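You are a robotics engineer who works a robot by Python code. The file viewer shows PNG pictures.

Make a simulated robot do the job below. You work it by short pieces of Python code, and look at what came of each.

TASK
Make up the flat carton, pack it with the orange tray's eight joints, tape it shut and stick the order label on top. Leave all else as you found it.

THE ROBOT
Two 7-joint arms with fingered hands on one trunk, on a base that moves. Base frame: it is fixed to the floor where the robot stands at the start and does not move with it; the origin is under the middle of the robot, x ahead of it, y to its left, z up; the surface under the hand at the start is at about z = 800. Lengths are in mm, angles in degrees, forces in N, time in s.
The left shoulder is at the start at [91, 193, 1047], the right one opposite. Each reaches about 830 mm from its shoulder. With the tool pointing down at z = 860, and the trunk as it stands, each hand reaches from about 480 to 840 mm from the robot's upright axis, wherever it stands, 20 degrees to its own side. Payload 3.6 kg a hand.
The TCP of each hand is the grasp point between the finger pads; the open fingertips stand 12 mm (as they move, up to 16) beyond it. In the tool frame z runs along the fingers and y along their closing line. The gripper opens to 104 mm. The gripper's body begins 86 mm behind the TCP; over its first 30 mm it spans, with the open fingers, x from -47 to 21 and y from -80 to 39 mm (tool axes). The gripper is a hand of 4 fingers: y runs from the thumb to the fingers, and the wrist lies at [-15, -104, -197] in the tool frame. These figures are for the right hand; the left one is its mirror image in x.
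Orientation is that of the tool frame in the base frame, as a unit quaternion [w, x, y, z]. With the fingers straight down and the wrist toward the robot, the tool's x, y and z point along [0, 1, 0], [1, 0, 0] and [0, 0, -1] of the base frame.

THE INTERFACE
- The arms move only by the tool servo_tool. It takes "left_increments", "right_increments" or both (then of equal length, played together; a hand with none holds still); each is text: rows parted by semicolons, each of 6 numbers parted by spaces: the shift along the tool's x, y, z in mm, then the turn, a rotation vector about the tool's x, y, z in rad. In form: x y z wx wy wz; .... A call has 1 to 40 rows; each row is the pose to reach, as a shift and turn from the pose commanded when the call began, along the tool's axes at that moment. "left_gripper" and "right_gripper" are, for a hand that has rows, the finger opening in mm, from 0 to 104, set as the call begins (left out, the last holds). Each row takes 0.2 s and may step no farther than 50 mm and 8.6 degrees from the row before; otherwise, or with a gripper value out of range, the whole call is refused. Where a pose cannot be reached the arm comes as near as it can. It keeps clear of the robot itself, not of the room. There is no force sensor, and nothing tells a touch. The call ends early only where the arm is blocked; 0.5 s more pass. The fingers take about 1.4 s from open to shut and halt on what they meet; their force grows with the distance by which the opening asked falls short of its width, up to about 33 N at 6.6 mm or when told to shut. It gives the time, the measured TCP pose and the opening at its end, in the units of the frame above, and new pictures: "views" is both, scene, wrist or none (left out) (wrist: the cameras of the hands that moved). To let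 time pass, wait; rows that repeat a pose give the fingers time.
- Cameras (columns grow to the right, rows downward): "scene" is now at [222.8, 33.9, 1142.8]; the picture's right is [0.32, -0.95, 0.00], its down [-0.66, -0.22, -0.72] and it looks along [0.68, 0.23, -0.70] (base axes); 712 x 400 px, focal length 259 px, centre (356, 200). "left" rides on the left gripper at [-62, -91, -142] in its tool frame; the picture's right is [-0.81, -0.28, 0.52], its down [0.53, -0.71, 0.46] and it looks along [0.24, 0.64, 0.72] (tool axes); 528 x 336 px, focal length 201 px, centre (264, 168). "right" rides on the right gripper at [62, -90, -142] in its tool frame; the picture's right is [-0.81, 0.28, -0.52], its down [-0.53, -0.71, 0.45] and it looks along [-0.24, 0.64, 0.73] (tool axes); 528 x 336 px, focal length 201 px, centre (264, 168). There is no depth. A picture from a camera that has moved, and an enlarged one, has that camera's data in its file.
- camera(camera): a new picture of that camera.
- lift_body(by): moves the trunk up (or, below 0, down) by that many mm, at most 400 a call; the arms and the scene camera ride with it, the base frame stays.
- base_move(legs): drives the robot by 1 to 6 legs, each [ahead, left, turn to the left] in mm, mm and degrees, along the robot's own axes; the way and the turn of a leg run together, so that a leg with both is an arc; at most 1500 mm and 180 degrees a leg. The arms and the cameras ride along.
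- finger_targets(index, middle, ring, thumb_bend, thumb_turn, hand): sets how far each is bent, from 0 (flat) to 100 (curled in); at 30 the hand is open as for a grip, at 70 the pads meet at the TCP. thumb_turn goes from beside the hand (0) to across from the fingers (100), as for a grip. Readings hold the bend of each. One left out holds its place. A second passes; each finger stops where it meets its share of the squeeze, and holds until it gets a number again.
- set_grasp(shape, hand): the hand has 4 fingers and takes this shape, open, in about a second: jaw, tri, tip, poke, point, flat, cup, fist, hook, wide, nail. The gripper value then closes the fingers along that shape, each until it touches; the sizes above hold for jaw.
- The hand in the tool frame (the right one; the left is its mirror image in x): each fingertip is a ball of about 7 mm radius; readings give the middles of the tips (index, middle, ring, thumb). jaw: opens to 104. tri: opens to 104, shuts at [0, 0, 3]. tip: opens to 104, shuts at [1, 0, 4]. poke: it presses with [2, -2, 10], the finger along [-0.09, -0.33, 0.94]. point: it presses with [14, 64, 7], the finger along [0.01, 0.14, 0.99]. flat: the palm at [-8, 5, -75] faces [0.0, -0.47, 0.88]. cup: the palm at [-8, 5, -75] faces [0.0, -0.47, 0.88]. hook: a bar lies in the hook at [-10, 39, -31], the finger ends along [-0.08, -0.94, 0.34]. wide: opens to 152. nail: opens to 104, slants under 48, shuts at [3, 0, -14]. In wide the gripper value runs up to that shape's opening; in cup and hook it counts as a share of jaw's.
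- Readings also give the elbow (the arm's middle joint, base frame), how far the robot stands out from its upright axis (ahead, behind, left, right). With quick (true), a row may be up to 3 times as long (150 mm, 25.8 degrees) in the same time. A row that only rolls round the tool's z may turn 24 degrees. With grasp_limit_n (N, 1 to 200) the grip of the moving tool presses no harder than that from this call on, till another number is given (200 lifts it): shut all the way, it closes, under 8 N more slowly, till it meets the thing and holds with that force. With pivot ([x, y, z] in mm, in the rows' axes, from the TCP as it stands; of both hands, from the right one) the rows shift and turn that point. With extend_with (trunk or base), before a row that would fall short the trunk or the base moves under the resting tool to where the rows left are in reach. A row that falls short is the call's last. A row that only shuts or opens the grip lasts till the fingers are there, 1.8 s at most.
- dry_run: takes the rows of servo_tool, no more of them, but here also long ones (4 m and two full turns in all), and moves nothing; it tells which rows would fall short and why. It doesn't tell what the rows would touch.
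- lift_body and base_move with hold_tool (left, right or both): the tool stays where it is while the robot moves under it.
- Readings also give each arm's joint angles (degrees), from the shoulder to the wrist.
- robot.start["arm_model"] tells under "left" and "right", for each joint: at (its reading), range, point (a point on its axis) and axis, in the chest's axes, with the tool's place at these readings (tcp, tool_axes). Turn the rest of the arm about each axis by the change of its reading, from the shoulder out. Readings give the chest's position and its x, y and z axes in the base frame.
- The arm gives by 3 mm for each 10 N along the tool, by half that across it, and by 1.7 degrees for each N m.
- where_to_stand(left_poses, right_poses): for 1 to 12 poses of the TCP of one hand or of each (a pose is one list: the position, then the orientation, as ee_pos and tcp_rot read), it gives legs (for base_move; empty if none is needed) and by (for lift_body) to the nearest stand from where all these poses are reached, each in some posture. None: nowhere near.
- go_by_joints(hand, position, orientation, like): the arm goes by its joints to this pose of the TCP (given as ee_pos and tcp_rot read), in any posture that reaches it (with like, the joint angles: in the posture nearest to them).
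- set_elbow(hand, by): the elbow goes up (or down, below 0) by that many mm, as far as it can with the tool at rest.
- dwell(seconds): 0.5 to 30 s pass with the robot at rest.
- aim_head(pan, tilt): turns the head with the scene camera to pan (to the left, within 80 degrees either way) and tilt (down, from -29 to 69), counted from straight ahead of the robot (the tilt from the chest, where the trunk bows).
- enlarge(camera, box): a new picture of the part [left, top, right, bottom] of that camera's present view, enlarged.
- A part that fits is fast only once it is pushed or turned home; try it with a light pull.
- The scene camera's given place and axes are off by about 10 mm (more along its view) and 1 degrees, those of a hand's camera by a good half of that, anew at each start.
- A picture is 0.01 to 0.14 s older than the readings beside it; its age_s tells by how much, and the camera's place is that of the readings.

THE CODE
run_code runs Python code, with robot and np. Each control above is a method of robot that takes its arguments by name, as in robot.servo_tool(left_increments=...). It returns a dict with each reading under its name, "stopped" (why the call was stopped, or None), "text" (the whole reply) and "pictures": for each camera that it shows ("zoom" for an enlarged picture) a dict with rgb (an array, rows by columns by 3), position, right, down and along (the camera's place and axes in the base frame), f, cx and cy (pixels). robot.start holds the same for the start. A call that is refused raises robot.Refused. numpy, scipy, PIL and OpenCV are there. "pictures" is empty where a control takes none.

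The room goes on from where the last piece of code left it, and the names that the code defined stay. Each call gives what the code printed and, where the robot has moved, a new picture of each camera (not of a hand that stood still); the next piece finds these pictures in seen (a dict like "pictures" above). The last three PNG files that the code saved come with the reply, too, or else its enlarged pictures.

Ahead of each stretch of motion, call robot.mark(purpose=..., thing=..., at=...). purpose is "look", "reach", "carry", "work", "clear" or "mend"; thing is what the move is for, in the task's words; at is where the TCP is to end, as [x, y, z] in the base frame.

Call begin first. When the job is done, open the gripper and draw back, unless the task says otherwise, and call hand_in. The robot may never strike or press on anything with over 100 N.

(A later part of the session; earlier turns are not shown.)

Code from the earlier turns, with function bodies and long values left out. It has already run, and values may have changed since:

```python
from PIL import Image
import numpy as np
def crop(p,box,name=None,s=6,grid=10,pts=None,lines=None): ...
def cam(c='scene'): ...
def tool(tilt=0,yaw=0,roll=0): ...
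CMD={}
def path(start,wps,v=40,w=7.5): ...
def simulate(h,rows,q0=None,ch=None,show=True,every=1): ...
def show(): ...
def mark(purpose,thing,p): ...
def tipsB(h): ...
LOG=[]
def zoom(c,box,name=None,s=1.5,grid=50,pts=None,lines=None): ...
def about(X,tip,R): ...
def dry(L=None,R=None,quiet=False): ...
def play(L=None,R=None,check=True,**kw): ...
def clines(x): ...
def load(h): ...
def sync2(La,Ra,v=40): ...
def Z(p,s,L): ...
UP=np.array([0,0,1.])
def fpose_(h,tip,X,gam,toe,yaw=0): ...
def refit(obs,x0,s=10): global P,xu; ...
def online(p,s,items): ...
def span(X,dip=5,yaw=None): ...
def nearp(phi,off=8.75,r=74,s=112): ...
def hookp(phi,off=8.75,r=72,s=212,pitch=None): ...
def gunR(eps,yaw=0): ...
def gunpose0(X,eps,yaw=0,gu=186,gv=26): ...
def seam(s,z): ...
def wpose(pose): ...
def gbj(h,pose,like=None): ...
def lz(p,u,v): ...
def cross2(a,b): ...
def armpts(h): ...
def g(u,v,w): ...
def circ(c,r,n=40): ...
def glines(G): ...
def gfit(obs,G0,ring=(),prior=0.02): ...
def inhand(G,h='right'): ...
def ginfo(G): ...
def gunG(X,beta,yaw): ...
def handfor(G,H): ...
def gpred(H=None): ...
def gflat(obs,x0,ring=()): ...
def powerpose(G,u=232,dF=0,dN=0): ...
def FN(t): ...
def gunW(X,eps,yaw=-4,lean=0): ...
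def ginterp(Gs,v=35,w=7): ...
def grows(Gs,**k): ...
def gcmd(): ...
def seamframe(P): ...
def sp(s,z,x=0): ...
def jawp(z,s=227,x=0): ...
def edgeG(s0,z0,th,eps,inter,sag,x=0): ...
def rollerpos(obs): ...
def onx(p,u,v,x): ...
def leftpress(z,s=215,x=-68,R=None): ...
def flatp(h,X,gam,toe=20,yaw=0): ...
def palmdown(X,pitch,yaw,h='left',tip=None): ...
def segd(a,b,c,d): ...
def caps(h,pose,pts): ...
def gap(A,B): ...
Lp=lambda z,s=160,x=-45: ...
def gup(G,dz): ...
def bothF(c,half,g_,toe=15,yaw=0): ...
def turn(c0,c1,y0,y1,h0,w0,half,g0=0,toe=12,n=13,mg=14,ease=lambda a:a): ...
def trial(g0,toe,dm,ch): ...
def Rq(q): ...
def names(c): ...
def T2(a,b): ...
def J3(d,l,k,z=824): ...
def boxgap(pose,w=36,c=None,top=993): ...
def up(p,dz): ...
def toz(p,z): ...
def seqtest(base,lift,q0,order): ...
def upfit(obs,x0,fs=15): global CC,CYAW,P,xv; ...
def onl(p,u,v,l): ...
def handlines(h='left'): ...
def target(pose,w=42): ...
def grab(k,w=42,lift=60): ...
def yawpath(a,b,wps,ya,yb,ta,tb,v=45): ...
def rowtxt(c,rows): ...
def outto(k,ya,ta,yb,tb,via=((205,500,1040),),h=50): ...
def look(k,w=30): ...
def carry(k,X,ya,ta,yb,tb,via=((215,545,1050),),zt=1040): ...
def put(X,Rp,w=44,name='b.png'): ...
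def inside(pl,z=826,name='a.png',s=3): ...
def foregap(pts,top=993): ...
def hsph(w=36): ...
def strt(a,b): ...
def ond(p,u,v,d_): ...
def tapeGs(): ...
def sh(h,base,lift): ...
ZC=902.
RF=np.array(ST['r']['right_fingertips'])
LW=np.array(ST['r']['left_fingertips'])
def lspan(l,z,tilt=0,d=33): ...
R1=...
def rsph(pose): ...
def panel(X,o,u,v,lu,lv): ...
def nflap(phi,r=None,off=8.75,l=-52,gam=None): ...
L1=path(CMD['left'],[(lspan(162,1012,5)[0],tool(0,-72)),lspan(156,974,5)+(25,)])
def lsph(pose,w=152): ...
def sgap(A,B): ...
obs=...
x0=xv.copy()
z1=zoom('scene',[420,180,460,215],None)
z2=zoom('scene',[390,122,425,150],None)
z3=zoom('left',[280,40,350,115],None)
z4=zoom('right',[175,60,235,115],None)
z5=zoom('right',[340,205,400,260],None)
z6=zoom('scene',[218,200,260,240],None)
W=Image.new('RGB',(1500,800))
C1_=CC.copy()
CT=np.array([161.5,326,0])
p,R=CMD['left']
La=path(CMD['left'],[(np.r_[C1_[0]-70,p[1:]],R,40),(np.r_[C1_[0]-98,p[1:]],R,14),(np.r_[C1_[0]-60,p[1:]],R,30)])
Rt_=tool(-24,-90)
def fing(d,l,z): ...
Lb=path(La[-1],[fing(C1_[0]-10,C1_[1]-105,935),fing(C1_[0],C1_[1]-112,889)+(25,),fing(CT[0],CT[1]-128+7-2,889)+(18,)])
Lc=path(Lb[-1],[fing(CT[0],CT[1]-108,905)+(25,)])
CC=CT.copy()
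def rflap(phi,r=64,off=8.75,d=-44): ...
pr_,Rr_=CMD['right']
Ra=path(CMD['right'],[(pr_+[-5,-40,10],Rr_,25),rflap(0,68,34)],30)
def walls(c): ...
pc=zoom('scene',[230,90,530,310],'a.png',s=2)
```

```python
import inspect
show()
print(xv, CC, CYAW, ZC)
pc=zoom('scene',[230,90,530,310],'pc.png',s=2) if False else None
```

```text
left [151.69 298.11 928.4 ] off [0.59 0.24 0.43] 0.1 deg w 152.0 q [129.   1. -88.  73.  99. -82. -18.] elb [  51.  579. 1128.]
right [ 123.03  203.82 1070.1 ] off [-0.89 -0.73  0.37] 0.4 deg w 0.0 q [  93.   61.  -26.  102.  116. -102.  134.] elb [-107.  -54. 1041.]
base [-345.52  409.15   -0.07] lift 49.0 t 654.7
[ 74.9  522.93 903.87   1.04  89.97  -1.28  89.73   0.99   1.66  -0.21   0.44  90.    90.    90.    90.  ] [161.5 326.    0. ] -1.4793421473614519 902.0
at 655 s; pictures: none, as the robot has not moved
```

```python
pc=zoom('scene',[230,90,530,310],'pc.png',s=2)
print(pc['rgb'].shape)
upfit(Z(pc,2,[('Af',444,624),('Df',1061,546),('Bf',451,338),('Ar',475,746),('Dr',1002,675),('ADfA',416,473),('ADfD',1128,393),('BAfA',404,466),('BAfB',417,203),('CBfB',425,194),('CBfC',937,150),('DCfC',950,159)]),xv+np.r_[0,-65,0,np.zeros(12)])
print(xv)
pl=cam('left'); pr=cam('right')
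crop(pl,(0,0,528,336),'l.png',2,50)
crop(pr,(0,0,528,336),'r.png',2,50)
```

```text
(400, 712, 3)
pos [ 71.07 448.89 904.17] rot [ 0.32 89.93 -0.28] theta 89.7 front [-1.  0. -1. -0.] rear [90. 90. 90. 90.] res mm 3.2
[]
{'Af': array([ 71., 449., 904.]), 'Bf': array([251., 447., 904.]), 'Cf': array([249., 187., 904.]), 'Df': array([ 69., 189., 904.])} [160.2 317.8 904.2] -0.4
[ 71.07 448.89 904.17   0.32  89.93  -0.28  89.67  -0.62   0.01  -0.57  -0.35  90.    90.    90.    90.  ]
at 655 s; pictures: pc.png, l.png, r.png
```

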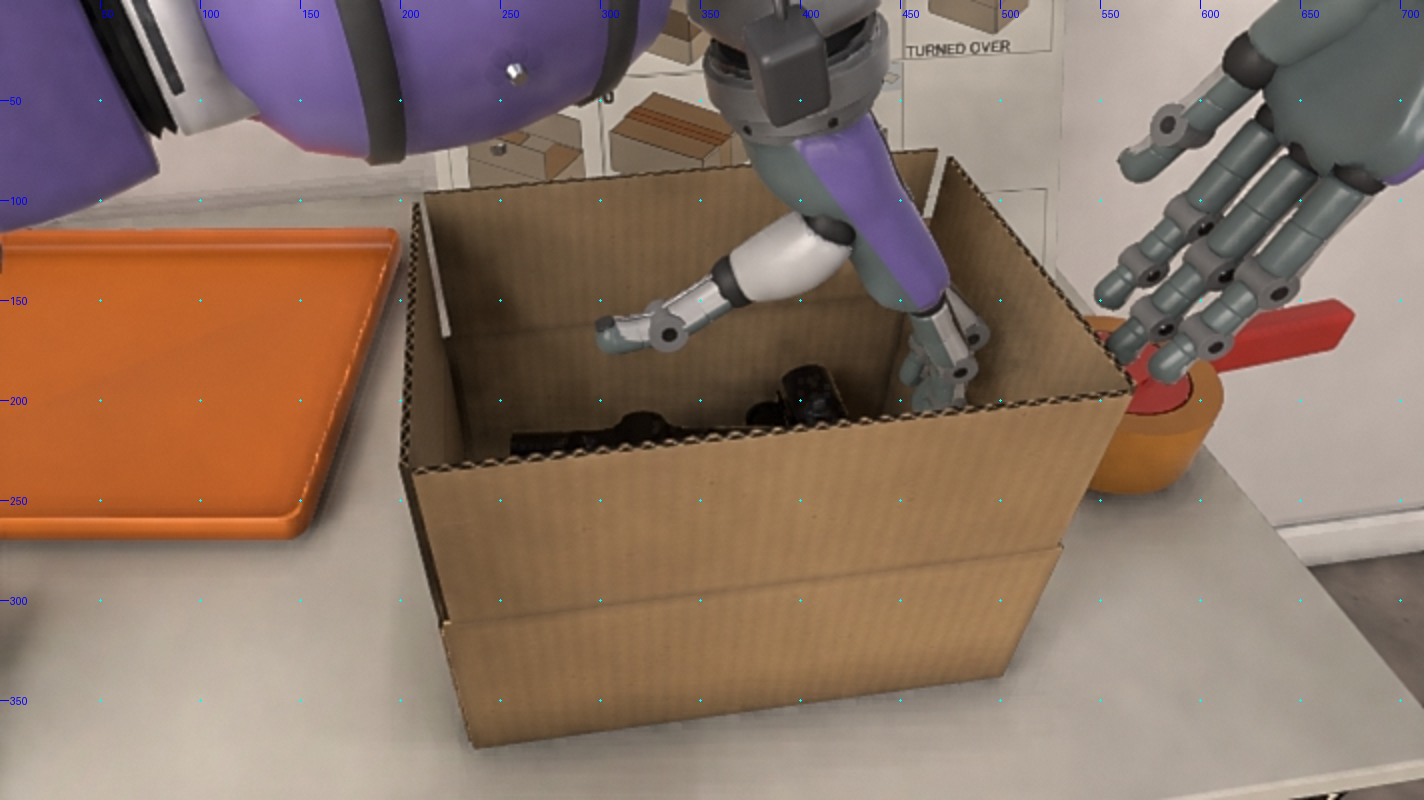

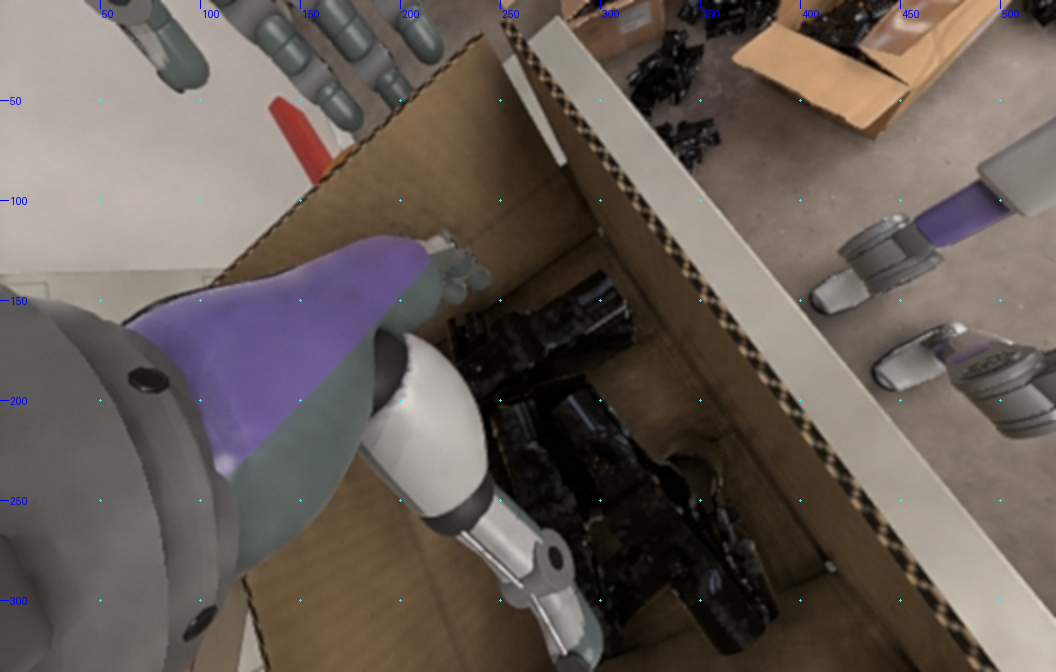

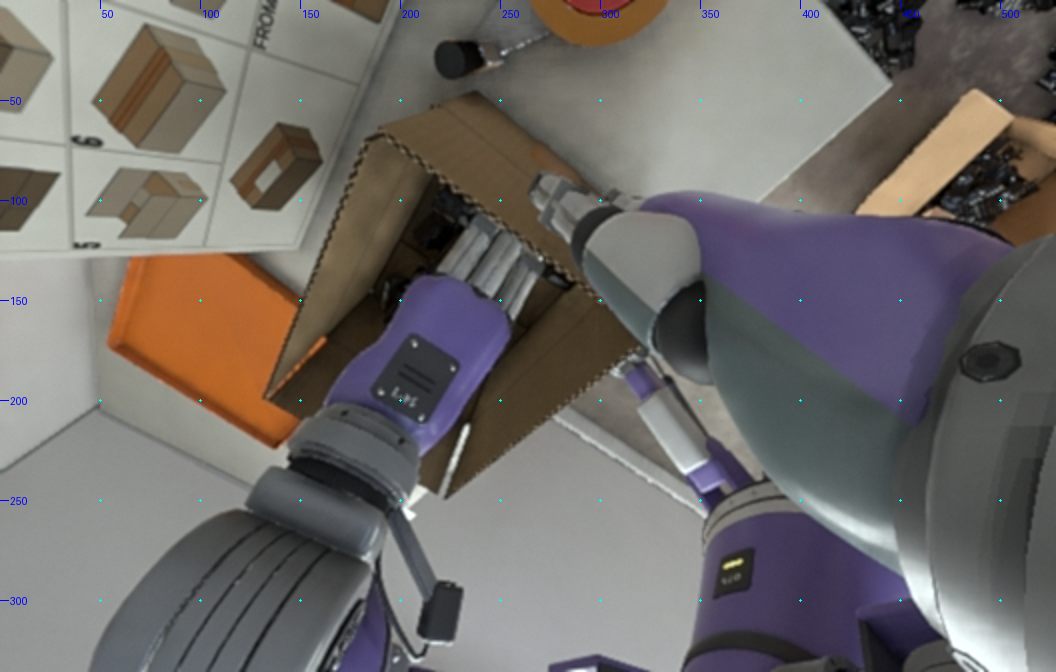

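```python
CC=CC*[1,1,0]
p1=zoom('left',[215,0,315,90],'a.png',1.5)
p2=zoom('right',[170,40,230,100],'b.png',1.5)
p3=zoom('right',[195,200,255,260],'c.png',1.5)
print(LW,RF)
```

```text
[[ -6.4  81.1 -14.4]
 [ 10.4  82.3 -11.5]
 [ 27.1  81.6 -14.8]
 [  0.8 -82.9 -14. ]] [[ 12.4  96.6 -24. ]
 [ -9.9 106.5 -18.9]
 [-33.6  97.2 -24.4]
 [ 40.1  57.1 -47.8]]
at 655 s; pictures: a.png, b.png, c.png
```

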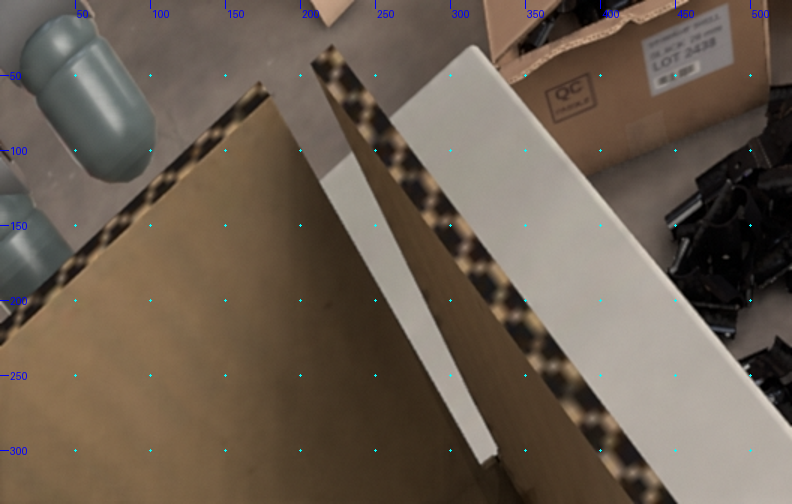

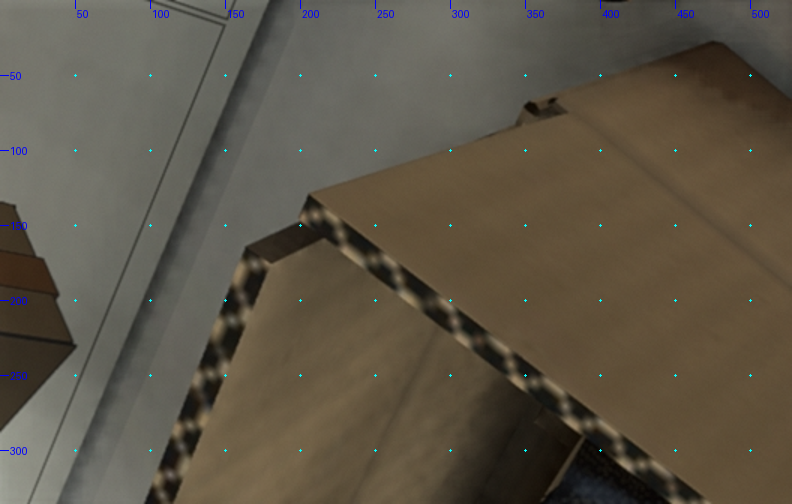

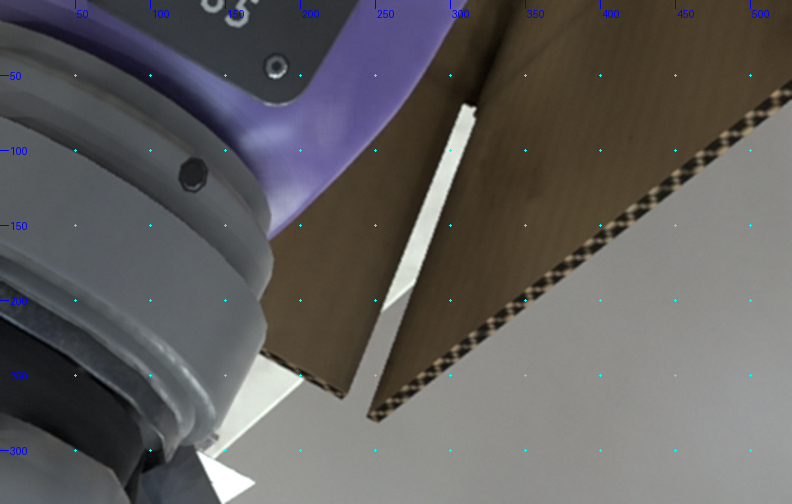

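```python
def wgap(S,W=None):
    W=W or walls(CC); return round(min(panel(c,*w)-r_ for c,r_ in S for w in W),1)
print('tips now',(tipsB('left')-CC).round(0),(tipsB('right')-CC).round(0))
a=CMD['left']; print((a[0]+a[1]@LW[3]-CC).round(0))
Lw=[lspan(60,985,-20,10),lspan(100,1014,-10,25),lspan(150,1012,0,38),lspan(156,974,5,38)]
L=path(CMD['left'],Lw,v=35)
sim=simulate('left',L,show=False)
for p_,s_ in zip(L,sim):
    print((p_[0]+p_[1]@LW[3]-CC).round(0),(p_[0]+p_[1]@LW[1]-CC).round(0),'wall',wgap(lsph(p_)),'fore',foregap(s_[3]),'q',s_[0].round(0),'err %.0f'%s_[1],'R',sgap(lsph(p_),rsph(rflap(0,68,20))))
```

```text
tips now [[ -13. -101.  909.]
 [   2. -104.  908.]
 [  19. -102.  910.]
 [  -8.   51.  977.]] [[ -21. -161.  982.]
 [ -44. -157.  971.]
 [ -67. -160.  980.]
 [   5. -173. 1027.]]
[ -8.  50. 974.]
[ 10.  60. 985.] [ 20. -94. 926.] wall 24.9 fore [90, 150, 100] q [129.   3. -85.  71. 100. -81. -22.] err 0 R 59
[  18.   80. 1000.] [ 27. -79. 954.] wall 33.5 fore [100, 149, 116] q [129.   9. -82.  74. 102. -80. -24.] err 0 R 69
[  25.  100. 1014.] [ 35. -62. 983.] wall 26.7 fore [115, 154, 134] q [129.  13. -79.  75. 105. -79. -27.] err 0 R 83
[  32.  125. 1013.] [ 41. -39. 996.] wall 10.4 fore [123, 150, 147] q [127.  19. -77.  78. 106. -77. -30.] err 0 R 108
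[  38.  150. 1012.] [  48.  -15. 1010.] wall 17.7 fore [136, 152, 163] q [125.  24. -74.  80. 109. -76. -34.] err 0 R 135
[ 38. 156. 974.] [ 48.  -9. 986.] wall 4.4 fore [120, 119, 155] q [119.  28. -73.  84. 109. -70. -37.] err 0 R 138
at 655 s; pictures: none, as the robot has not moved
```

```python
Lw=[lspan(60,990,-20,10),lspan(100,1018,-10,25),lspan(148,1016,0,38),lspan(154,974,5,38)]
L=path(CMD['left'],Lw,v=35); R=path(CMD['right'],[rflap(0,68,15)],v=4)
mark('reach','short top flaps of the carton',L[-1][0])
play(L,R); show()
print((tipsB('left')-CC).round(0),(tipsB('right')-CC).round(0))
pc=zoom('scene',[200,70,540,310],'pc.png',s=2)
```

```text
left [197.88 389.14 970.1 ] off [0.49 1.16 2.82] 0.2 deg w 152.0 q [118.  28. -71.  84. 108. -71. -36.] elb [  28.  720. 1081.]
right [ 122.92  215.05 1068.7 ] off [ 0.3  -0.28 -1.03] 0.4 deg w 0.0 q [  94.   60.  -27.  104.  115. -101.  136.] elb [-102.  -50. 1037.]
base [-345.52  409.15   -0.05] lift 49.0 t 656.6
[[ 33.  -9. 992.]
 [ 49. -10. 992.]
 [ 65. -10. 994.]
 [ 38. 157. 979.]] [[ -21. -150.  981.]
 [ -44. -146.  970.]
 [ -67. -149.  978.]
 [   5. -162. 1026.]]
at 657 s; pictures: scene, right, left, pc.png
```

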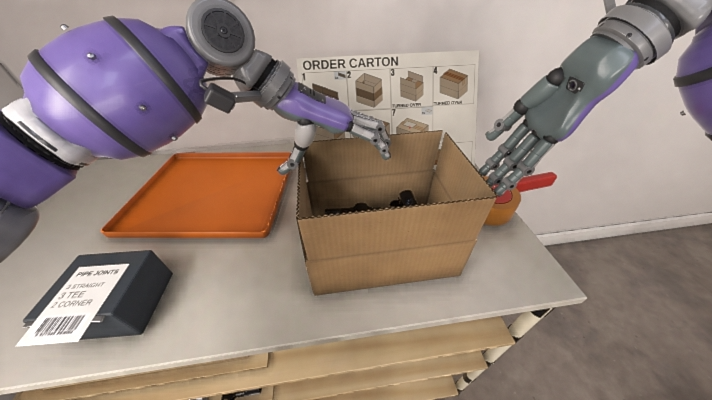

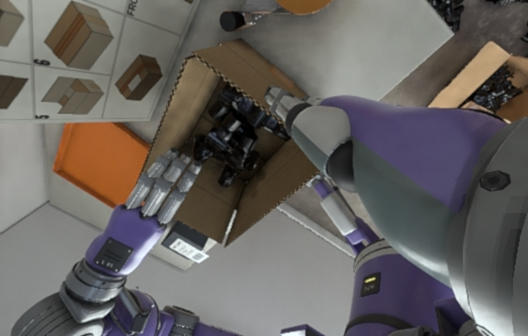

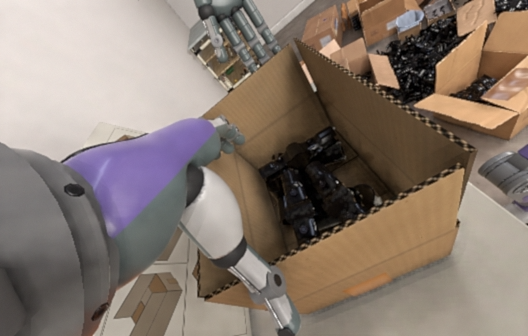

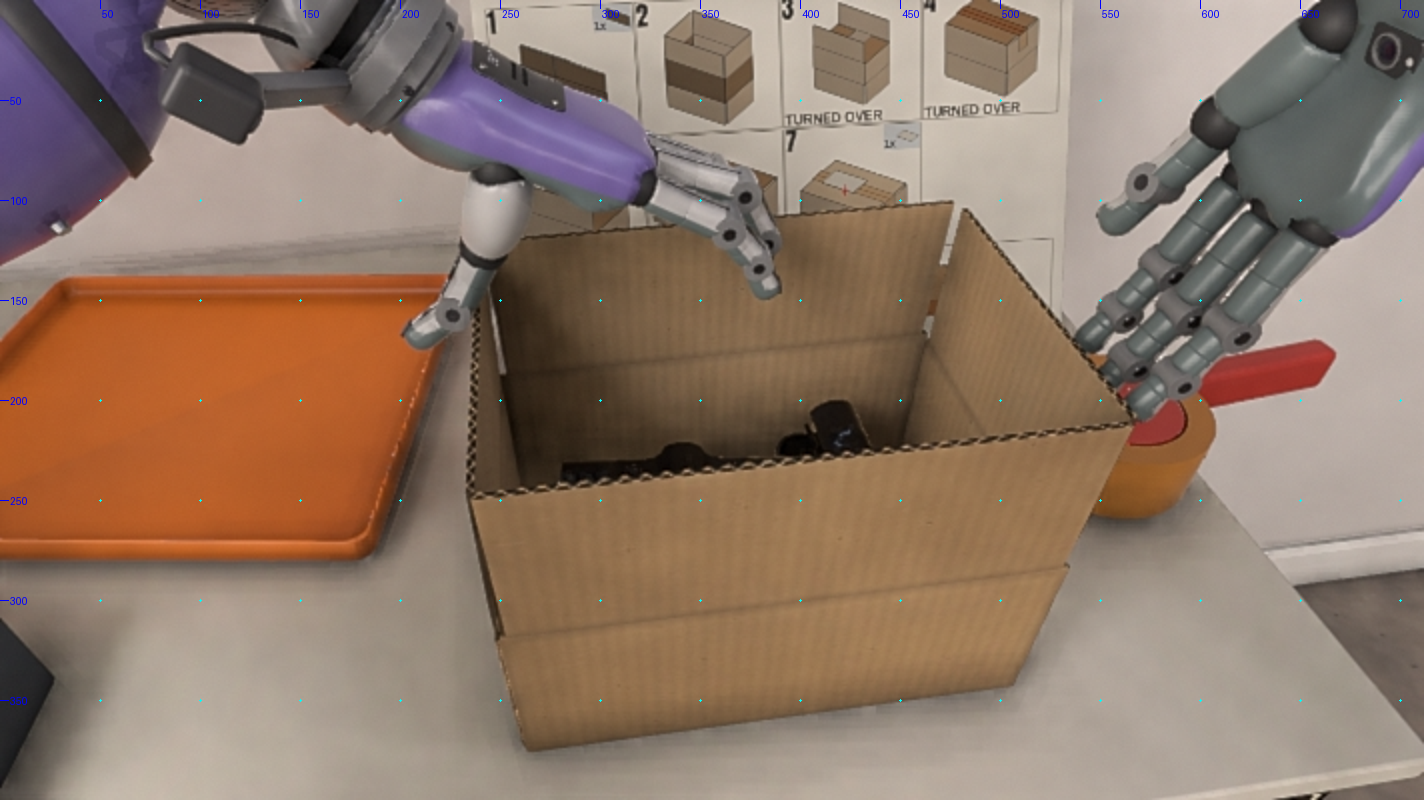

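```python
def foldplan(dl,dr):
    Lw=[lspan(138,972,5,dl),lspan(120,971,5,dl),lspan(100,967,5,dl),lspan(84,961,4,dl),lspan(83,945,2,dl),lspan(83,928,1,dl),lspan(83,916,0,dl),lspan(83,910,0,dl)]
    Rw=[rflap(0,68,8.75,dr),rflap(22,68,8.75,dr),rflap(45,68,8.75,dr),rflap(62,68,8.75,dr),rflap(75,68,8.75,dr),rflap(86,68,8.75,dr),rflap(94,68,8.75,dr),rflap(96,68,8.75,dr)]
    return Lw,Rw
def longs(c): return walls(c)[:2]
for dl,dr in [(38,-44),(34,-30),(30,-28)]:
    Lw,Rw=foldplan(dl,dr); print(dl,dr)
    sL=simulate('left',Lw,show=False); sR=simulate('right',Rw,show=False)
    for a,b,s1,s2 in zip(Lw,Rw,sL,sR):
        print('  gap',sgap(lsph(a),rsph(b)),'Lwall',wgap(lsph(a),longs(CC)),'Rwall',wgap(rsph(b),longs(CC)),'Lfing',(a[0]+a[1]@LW[1]-CC).round(0),'err %.0f %.0f'%(s1[1],s2[1]),'wrL',s1[3][5].round(0),'qR',s2[0].round(0))
```

```text
38 -44
  gap 111 Lwall 15.5 Rwall 15.8 Lfing [ 48. -27. 984.] err 0 0 wrL [ 212.  493. 1153.] qR [  94.   60.  -27.  104.  115. -101.  137.]
  gap 73 Lwall 15.5 Rwall 12.7 Lfing [ 48. -45. 983.] err 0 0 wrL [ 212.  475. 1152.] qR [ 95.  57. -29. 106. 113. -99. 141.]
  gap 42 Lwall 15.5 Rwall 12.7 Lfing [ 48. -65. 979.] err 0 0 wrL [ 212.  455. 1148.] qR [ 94.  55. -30. 109. 111. -96. 144.]
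  gap 23 Lwall 13.2 Rwall 9.7 Lfing [ 48. -81. 970.] err 0 0 wrL [ 212.  436. 1142.] qR [ 93.  54. -31. 111. 109. -94. 145.]
  gap 19 Lwall 12.2 Rwall 9.7 Lfing [ 48. -82. 948.] err 0 0 wrL [ 212.  429. 1127.] qR [ 92.  53. -33. 112. 107. -93. 145.]
  gap 19 Lwall 8.7 Rwall 9.7 Lfing [ 48. -82. 928.] err 0 0 wrL [ 212.  426. 1111.] qR [ 91.  53. -34. 113. 105. -92. 145.]
  gap 20 Lwall 4.2 Rwall 9.7 Lfing [ 48. -82. 914.] err 0 0 wrL [ 212.  422. 1099.] qR [ 90.  53. -34. 114. 104. -92. 145.]
  gap 22 Lwall 4.0 Rwall 9.7 Lfing [ 48. -82. 908.] err 0 0 wrL [ 212.  422. 1093.] qR [ 89.  53. -34. 114. 104. -91. 145.]
34 -30
  gap 105 Lwall 19.5 Rwall 28.7 Lfing [ 44. -27. 984.] err 0 0 wrL [ 208.  493. 1153.] qR [  96.   57.  -28.  101.  113. -102.  136.]
  gap 64 Lwall 19.5 Rwall 26.7 Lfing [ 44. -45. 983.] err 0 0 wrL [ 208.  475. 1152.] qR [  97.   55.  -30.  103.  112. -100.  140.]
  gap 31 Lwall 19.2 Rwall 26.7 Lfing [ 44. -65. 979.] err 0 0 wrL [ 208.  455. 1148.] qR [ 96.  53. -31. 106. 110. -97. 142.]
  gap 14 Lwall 17.2 Rwall 23.7 Lfing [ 44. -81. 970.] err 0 0 wrL [ 208.  436. 1142.] qR [ 94.  52. -32. 108. 108. -95. 143.]
  gap 9 Lwall 15.8 Rwall 23.7 Lfing [ 44. -82. 948.] err 0 0 wrL [ 208.  429. 1127.] qR [ 93.  51. -34. 109. 106. -94. 144.]
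  gap 8 Lwall 12.2 Rwall 23.7 Lfing [ 44. -82. 928.] err 0 0 wrL [ 208.  426. 1111.] qR [ 92.  51. -34. 110. 104. -93. 144.]
  gap 10 Lwall 8.2 Rwall 23.5 Lfing [ 44. -82. 914.] err 0 0 wrL [ 208.  422. 1099.] qR [ 91.  51. -35. 110. 103. -92. 143.]
  gap 13 Lwall 8.0 Rwall 22.4 Lfing [ 44. -82. 908.] err 0 0 wrL [ 208.  422. 1093.] qR [ 91.  51. -35. 111. 103. -92. 143.]
30 -28
  gap 103 Lwall 23.5 Rwall 30.6 Lfing [ 40. -27. 984.] err 0 0 wrL [ 204.  493. 1153.] qR [  96.   57.  -29.  100.  113. -102.  136.]
  gap 61 Lwall 23.5 Rwall 28.7 Lfing [ 40. -45. 983.] err 0 0 wrL [ 204.  475. 1152.] qR [  97.   55.  -30.  103.  112. -100.  140.]
  gap 26 Lwall 23.0 Rwall 28.7 Lfing [ 40. -65. 979.] err 0 0 wrL [ 204.  455. 1148.] qR [ 96.  53. -31. 105. 110. -98. 142.]
  gap 12 Lwall 21.2 Rwall 25.7 Lfing [ 40. -81. 970.] err 0 0 wrL [ 204.  436. 1142.] qR [ 94.  52. -32. 107. 108. -95. 143.]
  gap 7 Lwall 19.5 Rwall 25.7 Lfing [ 40. -82. 948.] err 0 0 wrL [ 204.  429. 1127.] qR [ 93.  51. -34. 109. 106. -94. 143.]
  gap 7 Lwall 15.8 Rwall 25.7 Lfing [ 40. -82. 928.] err 0 0 wrL [ 204.  426. 1111.] qR [ 92.  51. -35. 109. 104. -93. 143.]
  gap 9 Lwall 12.2 Rwall 25.3 Lfing [ 40. -82. 914.] err 0 0 wrL [ 204.  422. 1099.] qR [ 91.  51. -35. 110. 103. -93. 143.]
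  gap 12 Lwall 12.0 Rwall 24.2 Lfing [ 40. -82. 908.] err 0 0 wrL [ 204.  422. 1093.] qR [ 91.  51. -35. 110. 103. -92. 143.]
at 657 s; pictures: none, as the robot has not moved
```

```python
Lw,Rw=foldplan(34,-30)
mark('work','short top flaps of the carton',Lw[1][0])
L,R=sync2(Lw[:2],Rw[:2],v=12)
play(L,R); show()
print((tipsB('left')-CC).round(0),(tipsB('right')-CC).round(0))
pc=zoom('scene',[200,70,540,310],'pc.png',s=2,lines=clines(xv)[:6])
```

```text
left [198.99 370.4  969.3 ] off [ 5.6  16.43  5.02] 0.2 deg w 152.0 q [120.  25. -73.  82. 108. -70. -35.] elb [  34.  702. 1086.]
right [ 134.18  233.67 1067.7 ] off [ -2.44 -14.03  -0.35] 6.1 deg w 0.0 q [ 101.   55.  -32.  102.  110. -106.  141.] elb [ -76.  -34. 1042.]
base [-345.52  409.15   -0.05] lift 49.0 t 658.1
[[ 34. -28. 991.]
 [ 50. -29. 990.]
 [ 66. -28. 993.]
 [ 41. 139. 978.]] [[ -13. -148.  982.]
 [ -38. -149.  970.]
 [ -57. -147.  979.]
 [  14. -148. 1030.]]
at 658 s; pictures: scene, right, left, pc.png
```

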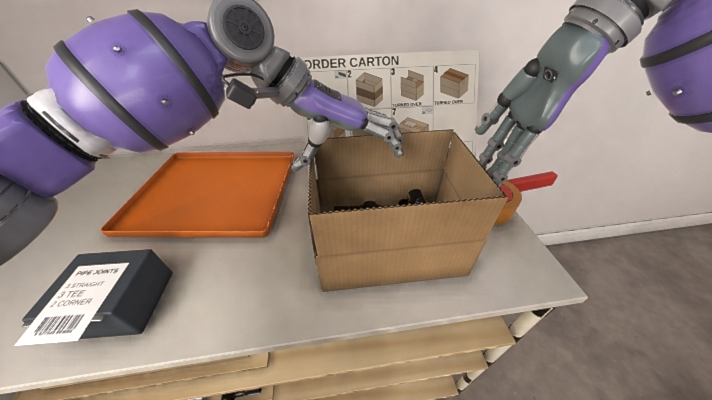

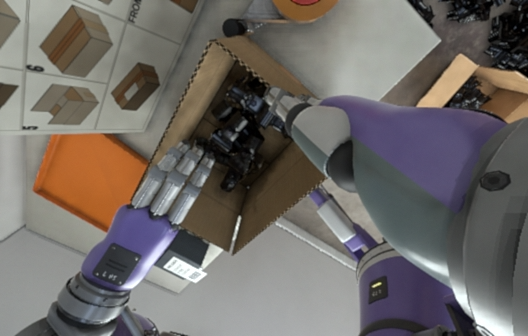

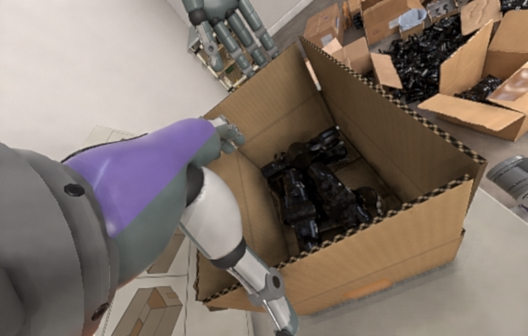

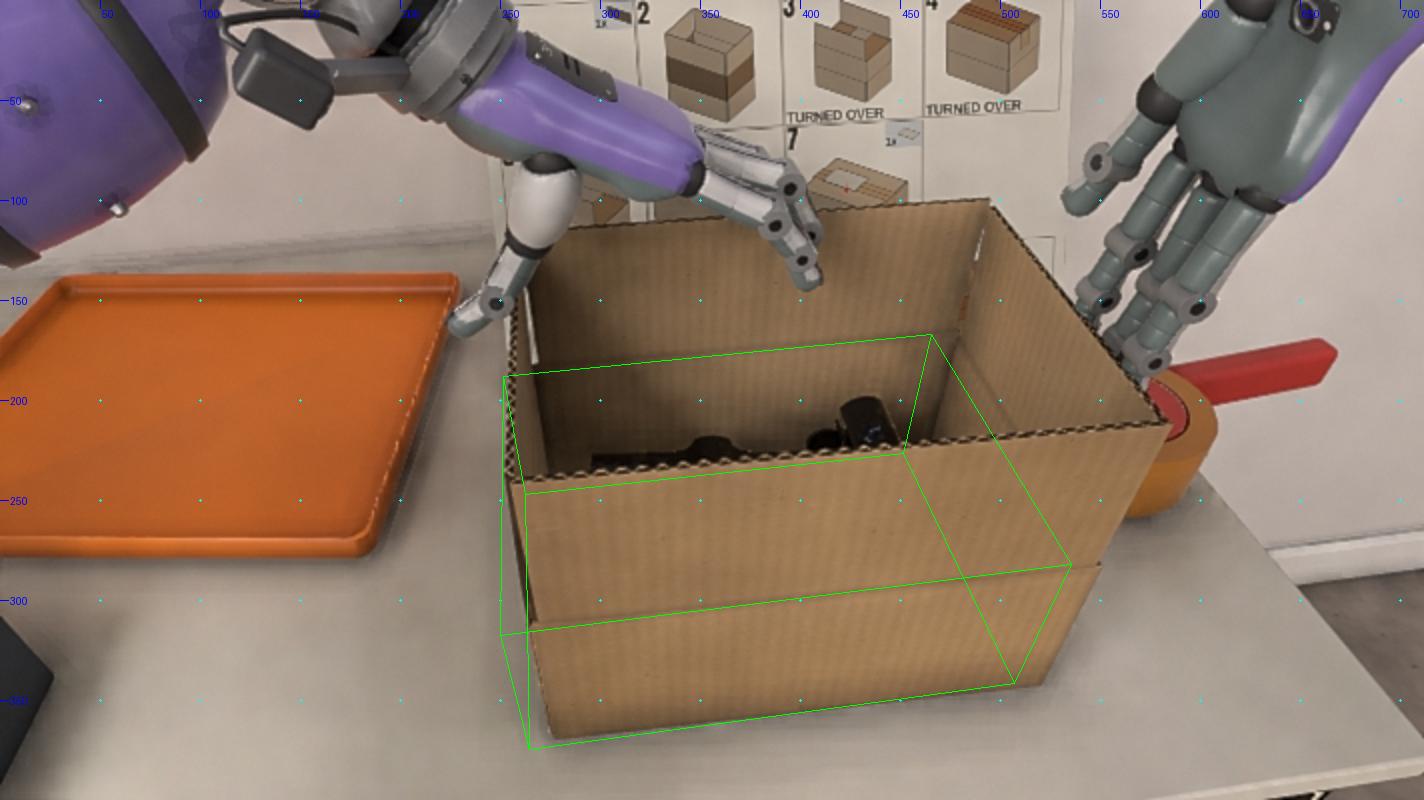

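```python
print(LOG[-1][:1500]); print(load('left'),load('right'))
p1=zoom('left',[270,20,350,100],'a.png',1.5)
p2=zoom('right',[185,20,245,80],'b.png',1.5)
p3=zoom('left',[430,130,510,210],'c.png',1.5)
```

```text
time_s: 658.1
left_ee_pos: [621.2, -291.7, 969.3]
left_tcp_rot: [0.042, 0.984, -0.172, -0.006]
left_grip_width: 152.0
left_shape: wide
left_bend: [14.0, 16.0, 13.0, 0.0, 100.0]
left_fingertips: [[-4.8, 82.2, -15.0], [11.3, 82.7, -14.2], [27.1, 82.8, -17.0], [2.4, -85.4, -16.4]]
left_joint angles: [120.0, 24.7, -73.1, 81.7, 108.1, -70.1, -35.2]
left_elbow: [578.6, 76.0, 1085.5]
right_ee_pos: [513.9, -398.4, 1067.7]
right_tcp_rot: [-0.569, 0.803, -0.138, 0.11]
right_grip_width: 0.0
right_shape: flat
right_bend: [0.0, 0.0, 0.0, 32.0, 0.0]
right_fingertips: [[11.5, 101.7, -31.8], [-13.2, 113.4, -29.9], [-32.5, 103.7, -31.1], [40.1, 57.1, -47.8]]
right_joint angles: [100.9, 54.9, -31.7, 101.9, 110.1, -106.0, 141.3]
right_elbow: [225.8, -579.1, 1042.3]
left joints allow a turn about the tool's z of: [70.0, -200.0]
right joints allow a turn about the tool's z of: [70.0, -290.0]
trunk travel left (down, up): [-324.0, 212.0]
robot x, y, heading: [122.0, -70.8, -20.0]
stands out: [608.0, 280.0, 373.0, 515.0]
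chest position: [184.7, -93.9, 1103.7]
chest axes: [[0.7883, -0.2853, -0.5452], [0.3396, 0.9406, -0.0012], [0.5131, -0.1842, 0.8383]]
head pan, tilt: [-8.0, 42.0]
[ 0.08 -0.09 -0.01] [-3.56  0.53 -0.39]
at 658 s; pictures: a.png, b.png, c.png
```

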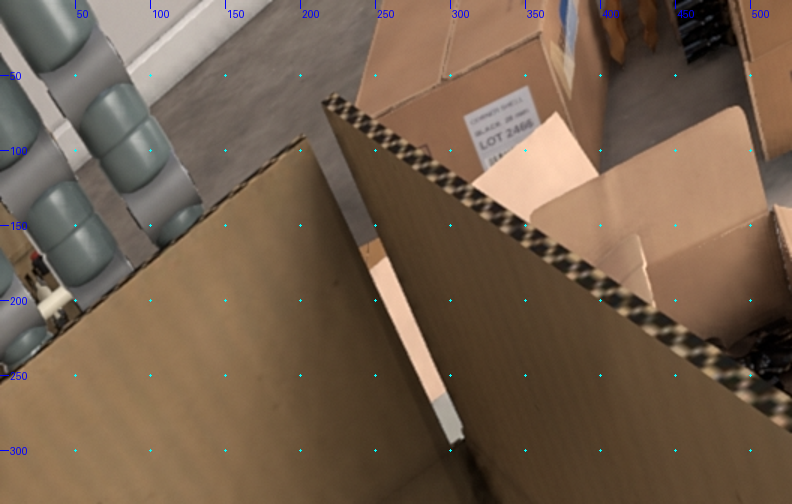

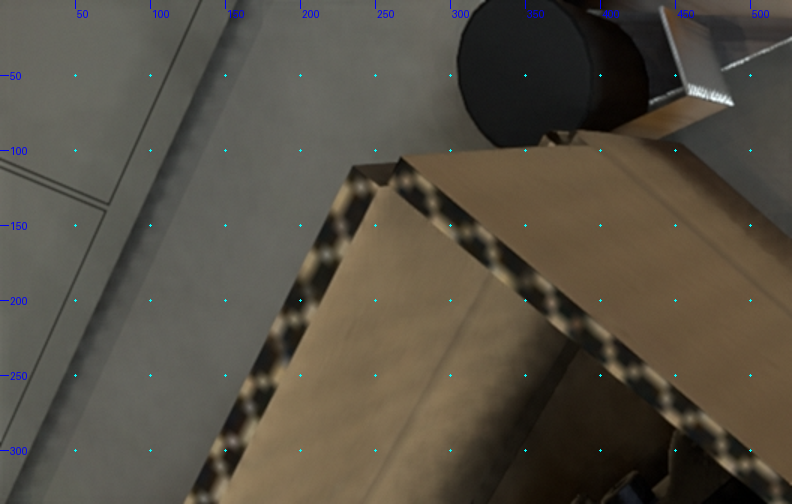

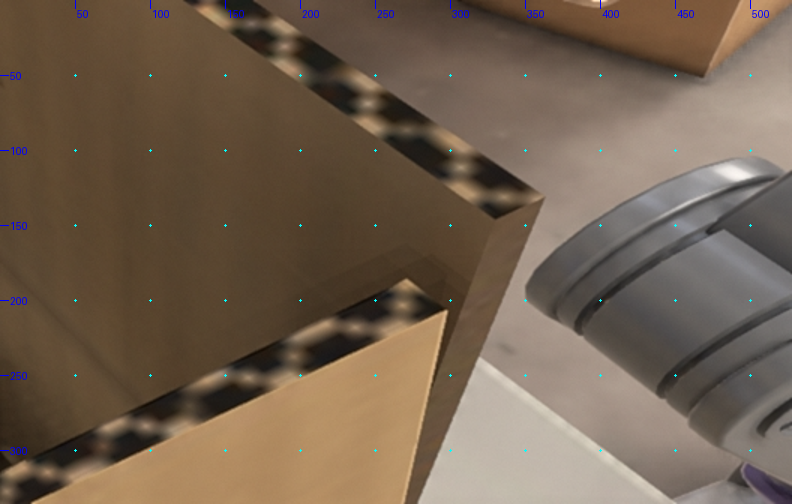

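```python
p1=zoom('left',[180,255,250,325],'a.png',1.5)
p2=zoom('right',[125,135,185,195],'b.png',1.5)
p3=zoom('scene',[415,120,485,170],'c.png',1.5)
```

```text
at 658 s; pictures: a.png, b.png, c.png
```

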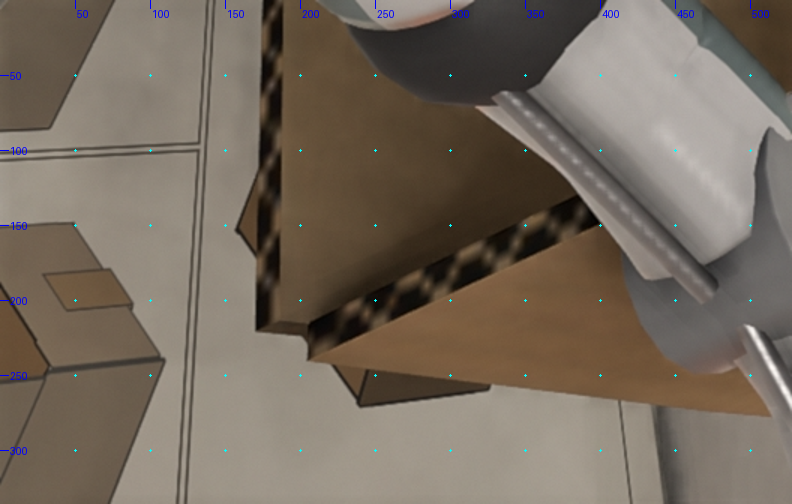

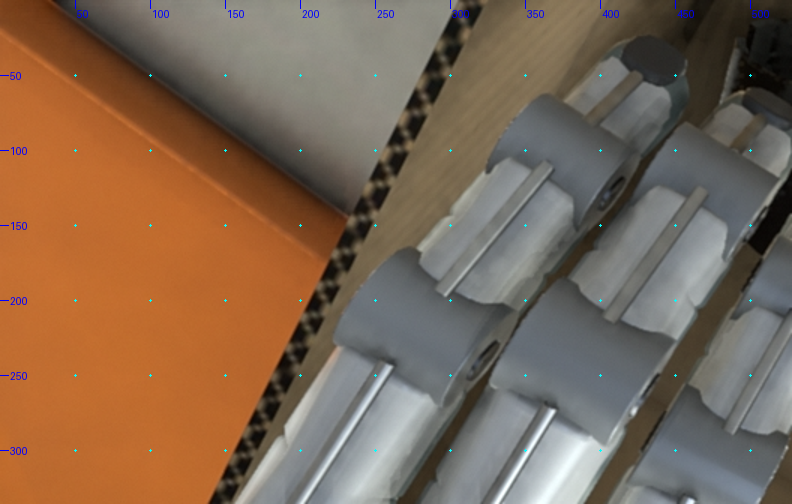

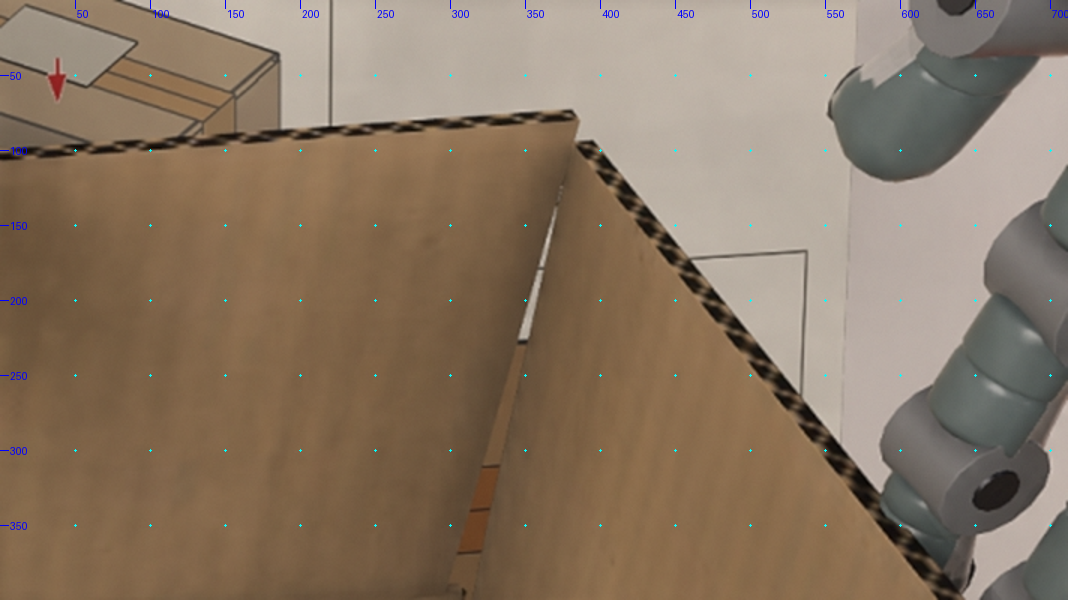

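```python
C0=CC.copy()
upfit(Z(pc,2,[('Af',533,622),('Df',1100,564),('Ar',553,738),('Dr',1042,685),('Cf',960,330),('ADfA',513,482),('ADfD',1167,423),('CBfC',990,200)]),xv)
CC=CC*[1,1,0]; print(CC-C0)
print((tipsB('left')-CC).round(0),(tipsB('right')-CC).round(0))
Lw=[lspan(162,972,4,38),lspan(165,968,1,46),lspan(165,968,1,59)]
Rw=[rflap(0,68,10,-32),rflap(0,68,12,-32),rflap(0,68,12,-32)]
for a in Lw: print((a[0]+a[1]@LW[2]-CC).round(0),wgap(lsph(a),longs(CC)))
L,R=sync2(Lw,Rw,v=10); print(len(L)); dry(L,R)
```

```text
pos [ 75.03 435.8  904.66] rot [ 1.4  89.88 -1.44] theta 90.0 front [-1.  0.  1. -0.] rear [90. 90. 90. 90.] res mm 1.9
[]
{'Af': array([ 75., 436., 905.]), 'Bf': array([255., 430., 905.]), 'Cf': array([247., 170., 905.]), 'Df': array([ 67., 176., 905.])} [160.9 303.  904.9] -1.8
[  0.69 -14.8    0.  ]
[[ 33. -13. 991.]
 [ 49. -14. 990.]
 [ 65. -14. 993.]
 [ 41. 154. 978.]] [[ -14. -133.  982.]
 [ -39. -135.  970.]
 [ -58. -132.  979.]
 [  14. -134. 1030.]]
[ 64.  -2. 984.] 15.5
[ 72.   1. 972.] 5.2
[ 85.   1. 972.] -7.2
9
every row is in reach
at 658 s; pictures: scene
```

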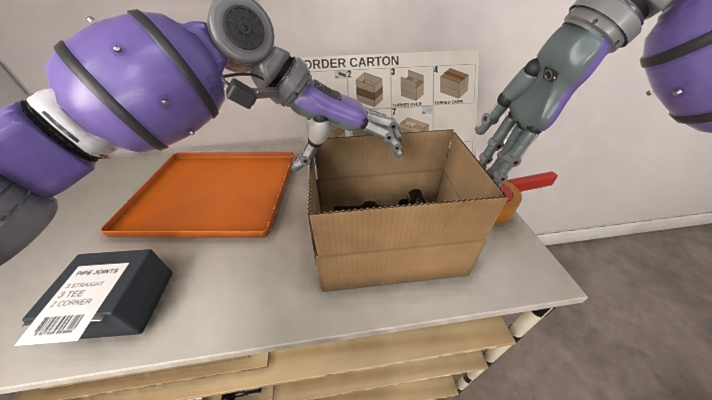

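```python
mark('mend','far long flap of the carton, in the way of the short flaps',L[-1][0])
play(L,R); show()
print((tipsB('left')-CC).round(0),(tipsB('right')-CC).round(0))
pc=zoom('scene',[200,70,540,310],'pc.png',s=2,lines=clines(xv)[:6])
p2=zoom('right',[170,10,260,100],'b.png',1.5)
p1=zoom('left',[140,200,300,336],'a.png',1.5)
```

```text
left [219.13 385.63 956.6 ] off [0.04 0.78 1.15] 0.3 deg w 152.0 q [120.  23. -74.  76. 107. -74. -39.] elb [  36.  697. 1086.]
right [ 135.12  203.61 1069.8 ] off [-0.2   0.07  0.07] 0.3 deg w 0.0 q [  96.   59.  -27.   99.  114. -104.  134.] elb [ -96.  -45. 1036.]
base [-345.52  409.15   -0.06] lift 49.0 t 660.4
[[ 53.   1. 973.]
 [ 69.   0. 972.]
 [ 84.   0. 975.]
 [ 58. 167. 971.]] [[ -10. -145.  982.]
 [ -33. -138.  973.]
 [ -55. -146.  979.]
 [  16. -159. 1027.]]
at 660 s; pictures: scene, right, left, pc.png, b.png, a.png
```

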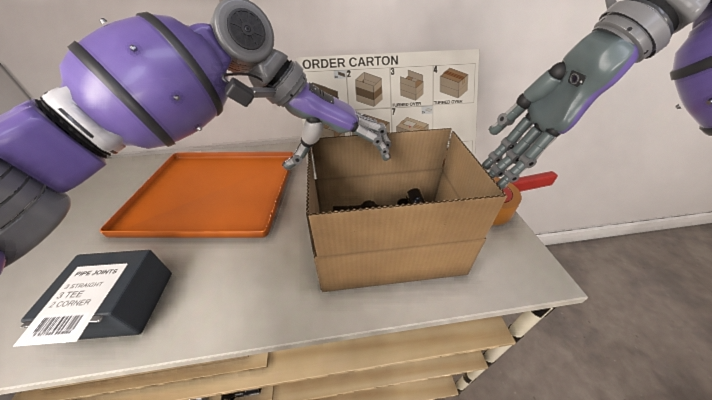

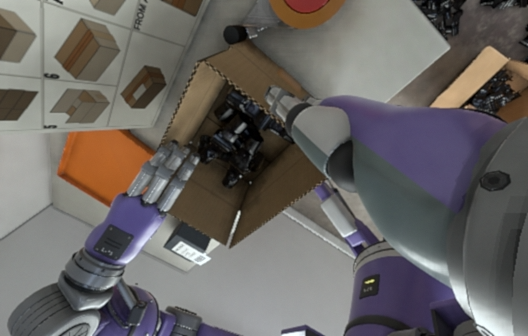

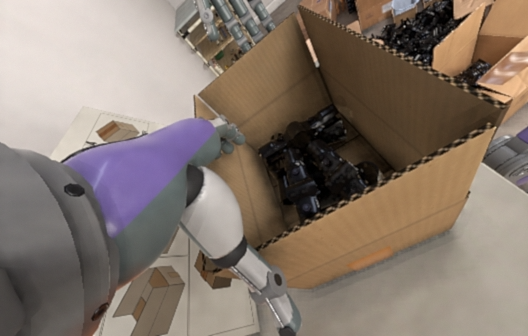

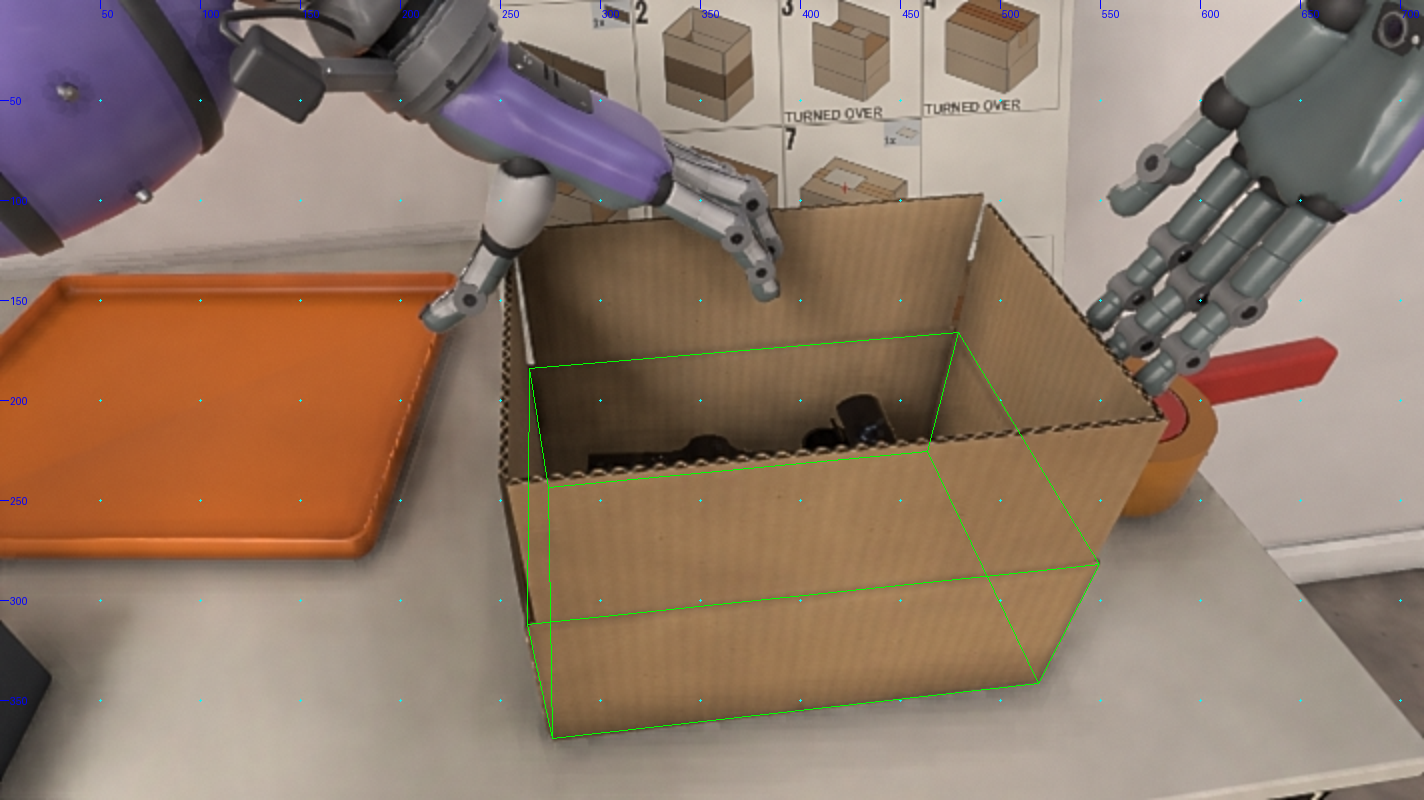

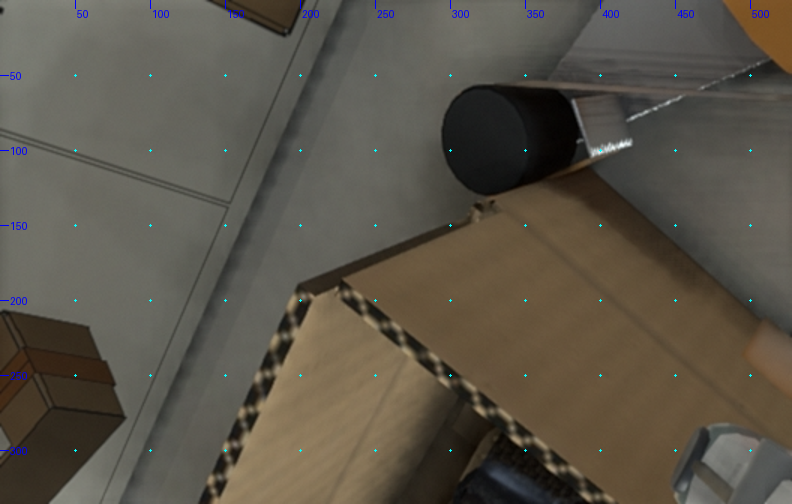

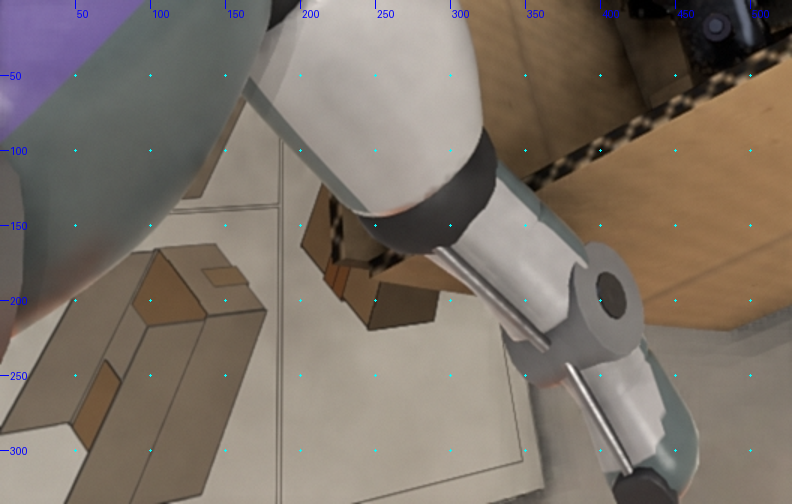

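```python
CC=CC+[0,1,0]
Lw=[lspan(165,968,1,66),lspan(152,967,1,66)]
Rw=[rflap(0,68,13,-32),rflap(9,68,10,-32)]
L,R=sync2(Lw,Rw,v=5)
mark('work','short top flaps of the carton',L[-1][0])
play(L,R); show(); print(load('left'),load('right'))
print((tipsB('left')-CC).round(0),(tipsB('right')-CC).round(0))
pc=zoom('scene',[200,70,540,310],'pc.png',s=2,lines=clines(xv)[:6])
p2=zoom('right',[170,10,260,100],'b.png',1.5)
```

```text
left [226.7  375.81 955.9 ] off [0.61 2.97 1.45] 0.4 deg w 151.9 q [121.  21. -75.  72. 108. -73. -40.] elb [  40.  684. 1090.]
right [ 134.25  216.05 1070.5 ] off [-1.06 -1.24  0.05] 0.4 deg w 0.0 q [  96.   58.  -28.  100.  113. -103.  136.] elb [ -94.  -44. 1037.]
base [-345.52  409.15   -0.06] lift 49.0 t 661.9
[-0.15 -0.06 -0.2 ] [-0.16 -0.11 -0.07]
[[ 60. -10. 973.]
 [ 77. -11. 972.]
 [ 93.  -9. 974.]
 [ 65. 156. 969.]] [[ -11. -134.  983.]
 [ -34. -133.  971.]
 [ -56. -135.  979.]
 [  15. -148. 1028.]]
at 662 s; pictures: scene, right, left, pc.png, b.png
```

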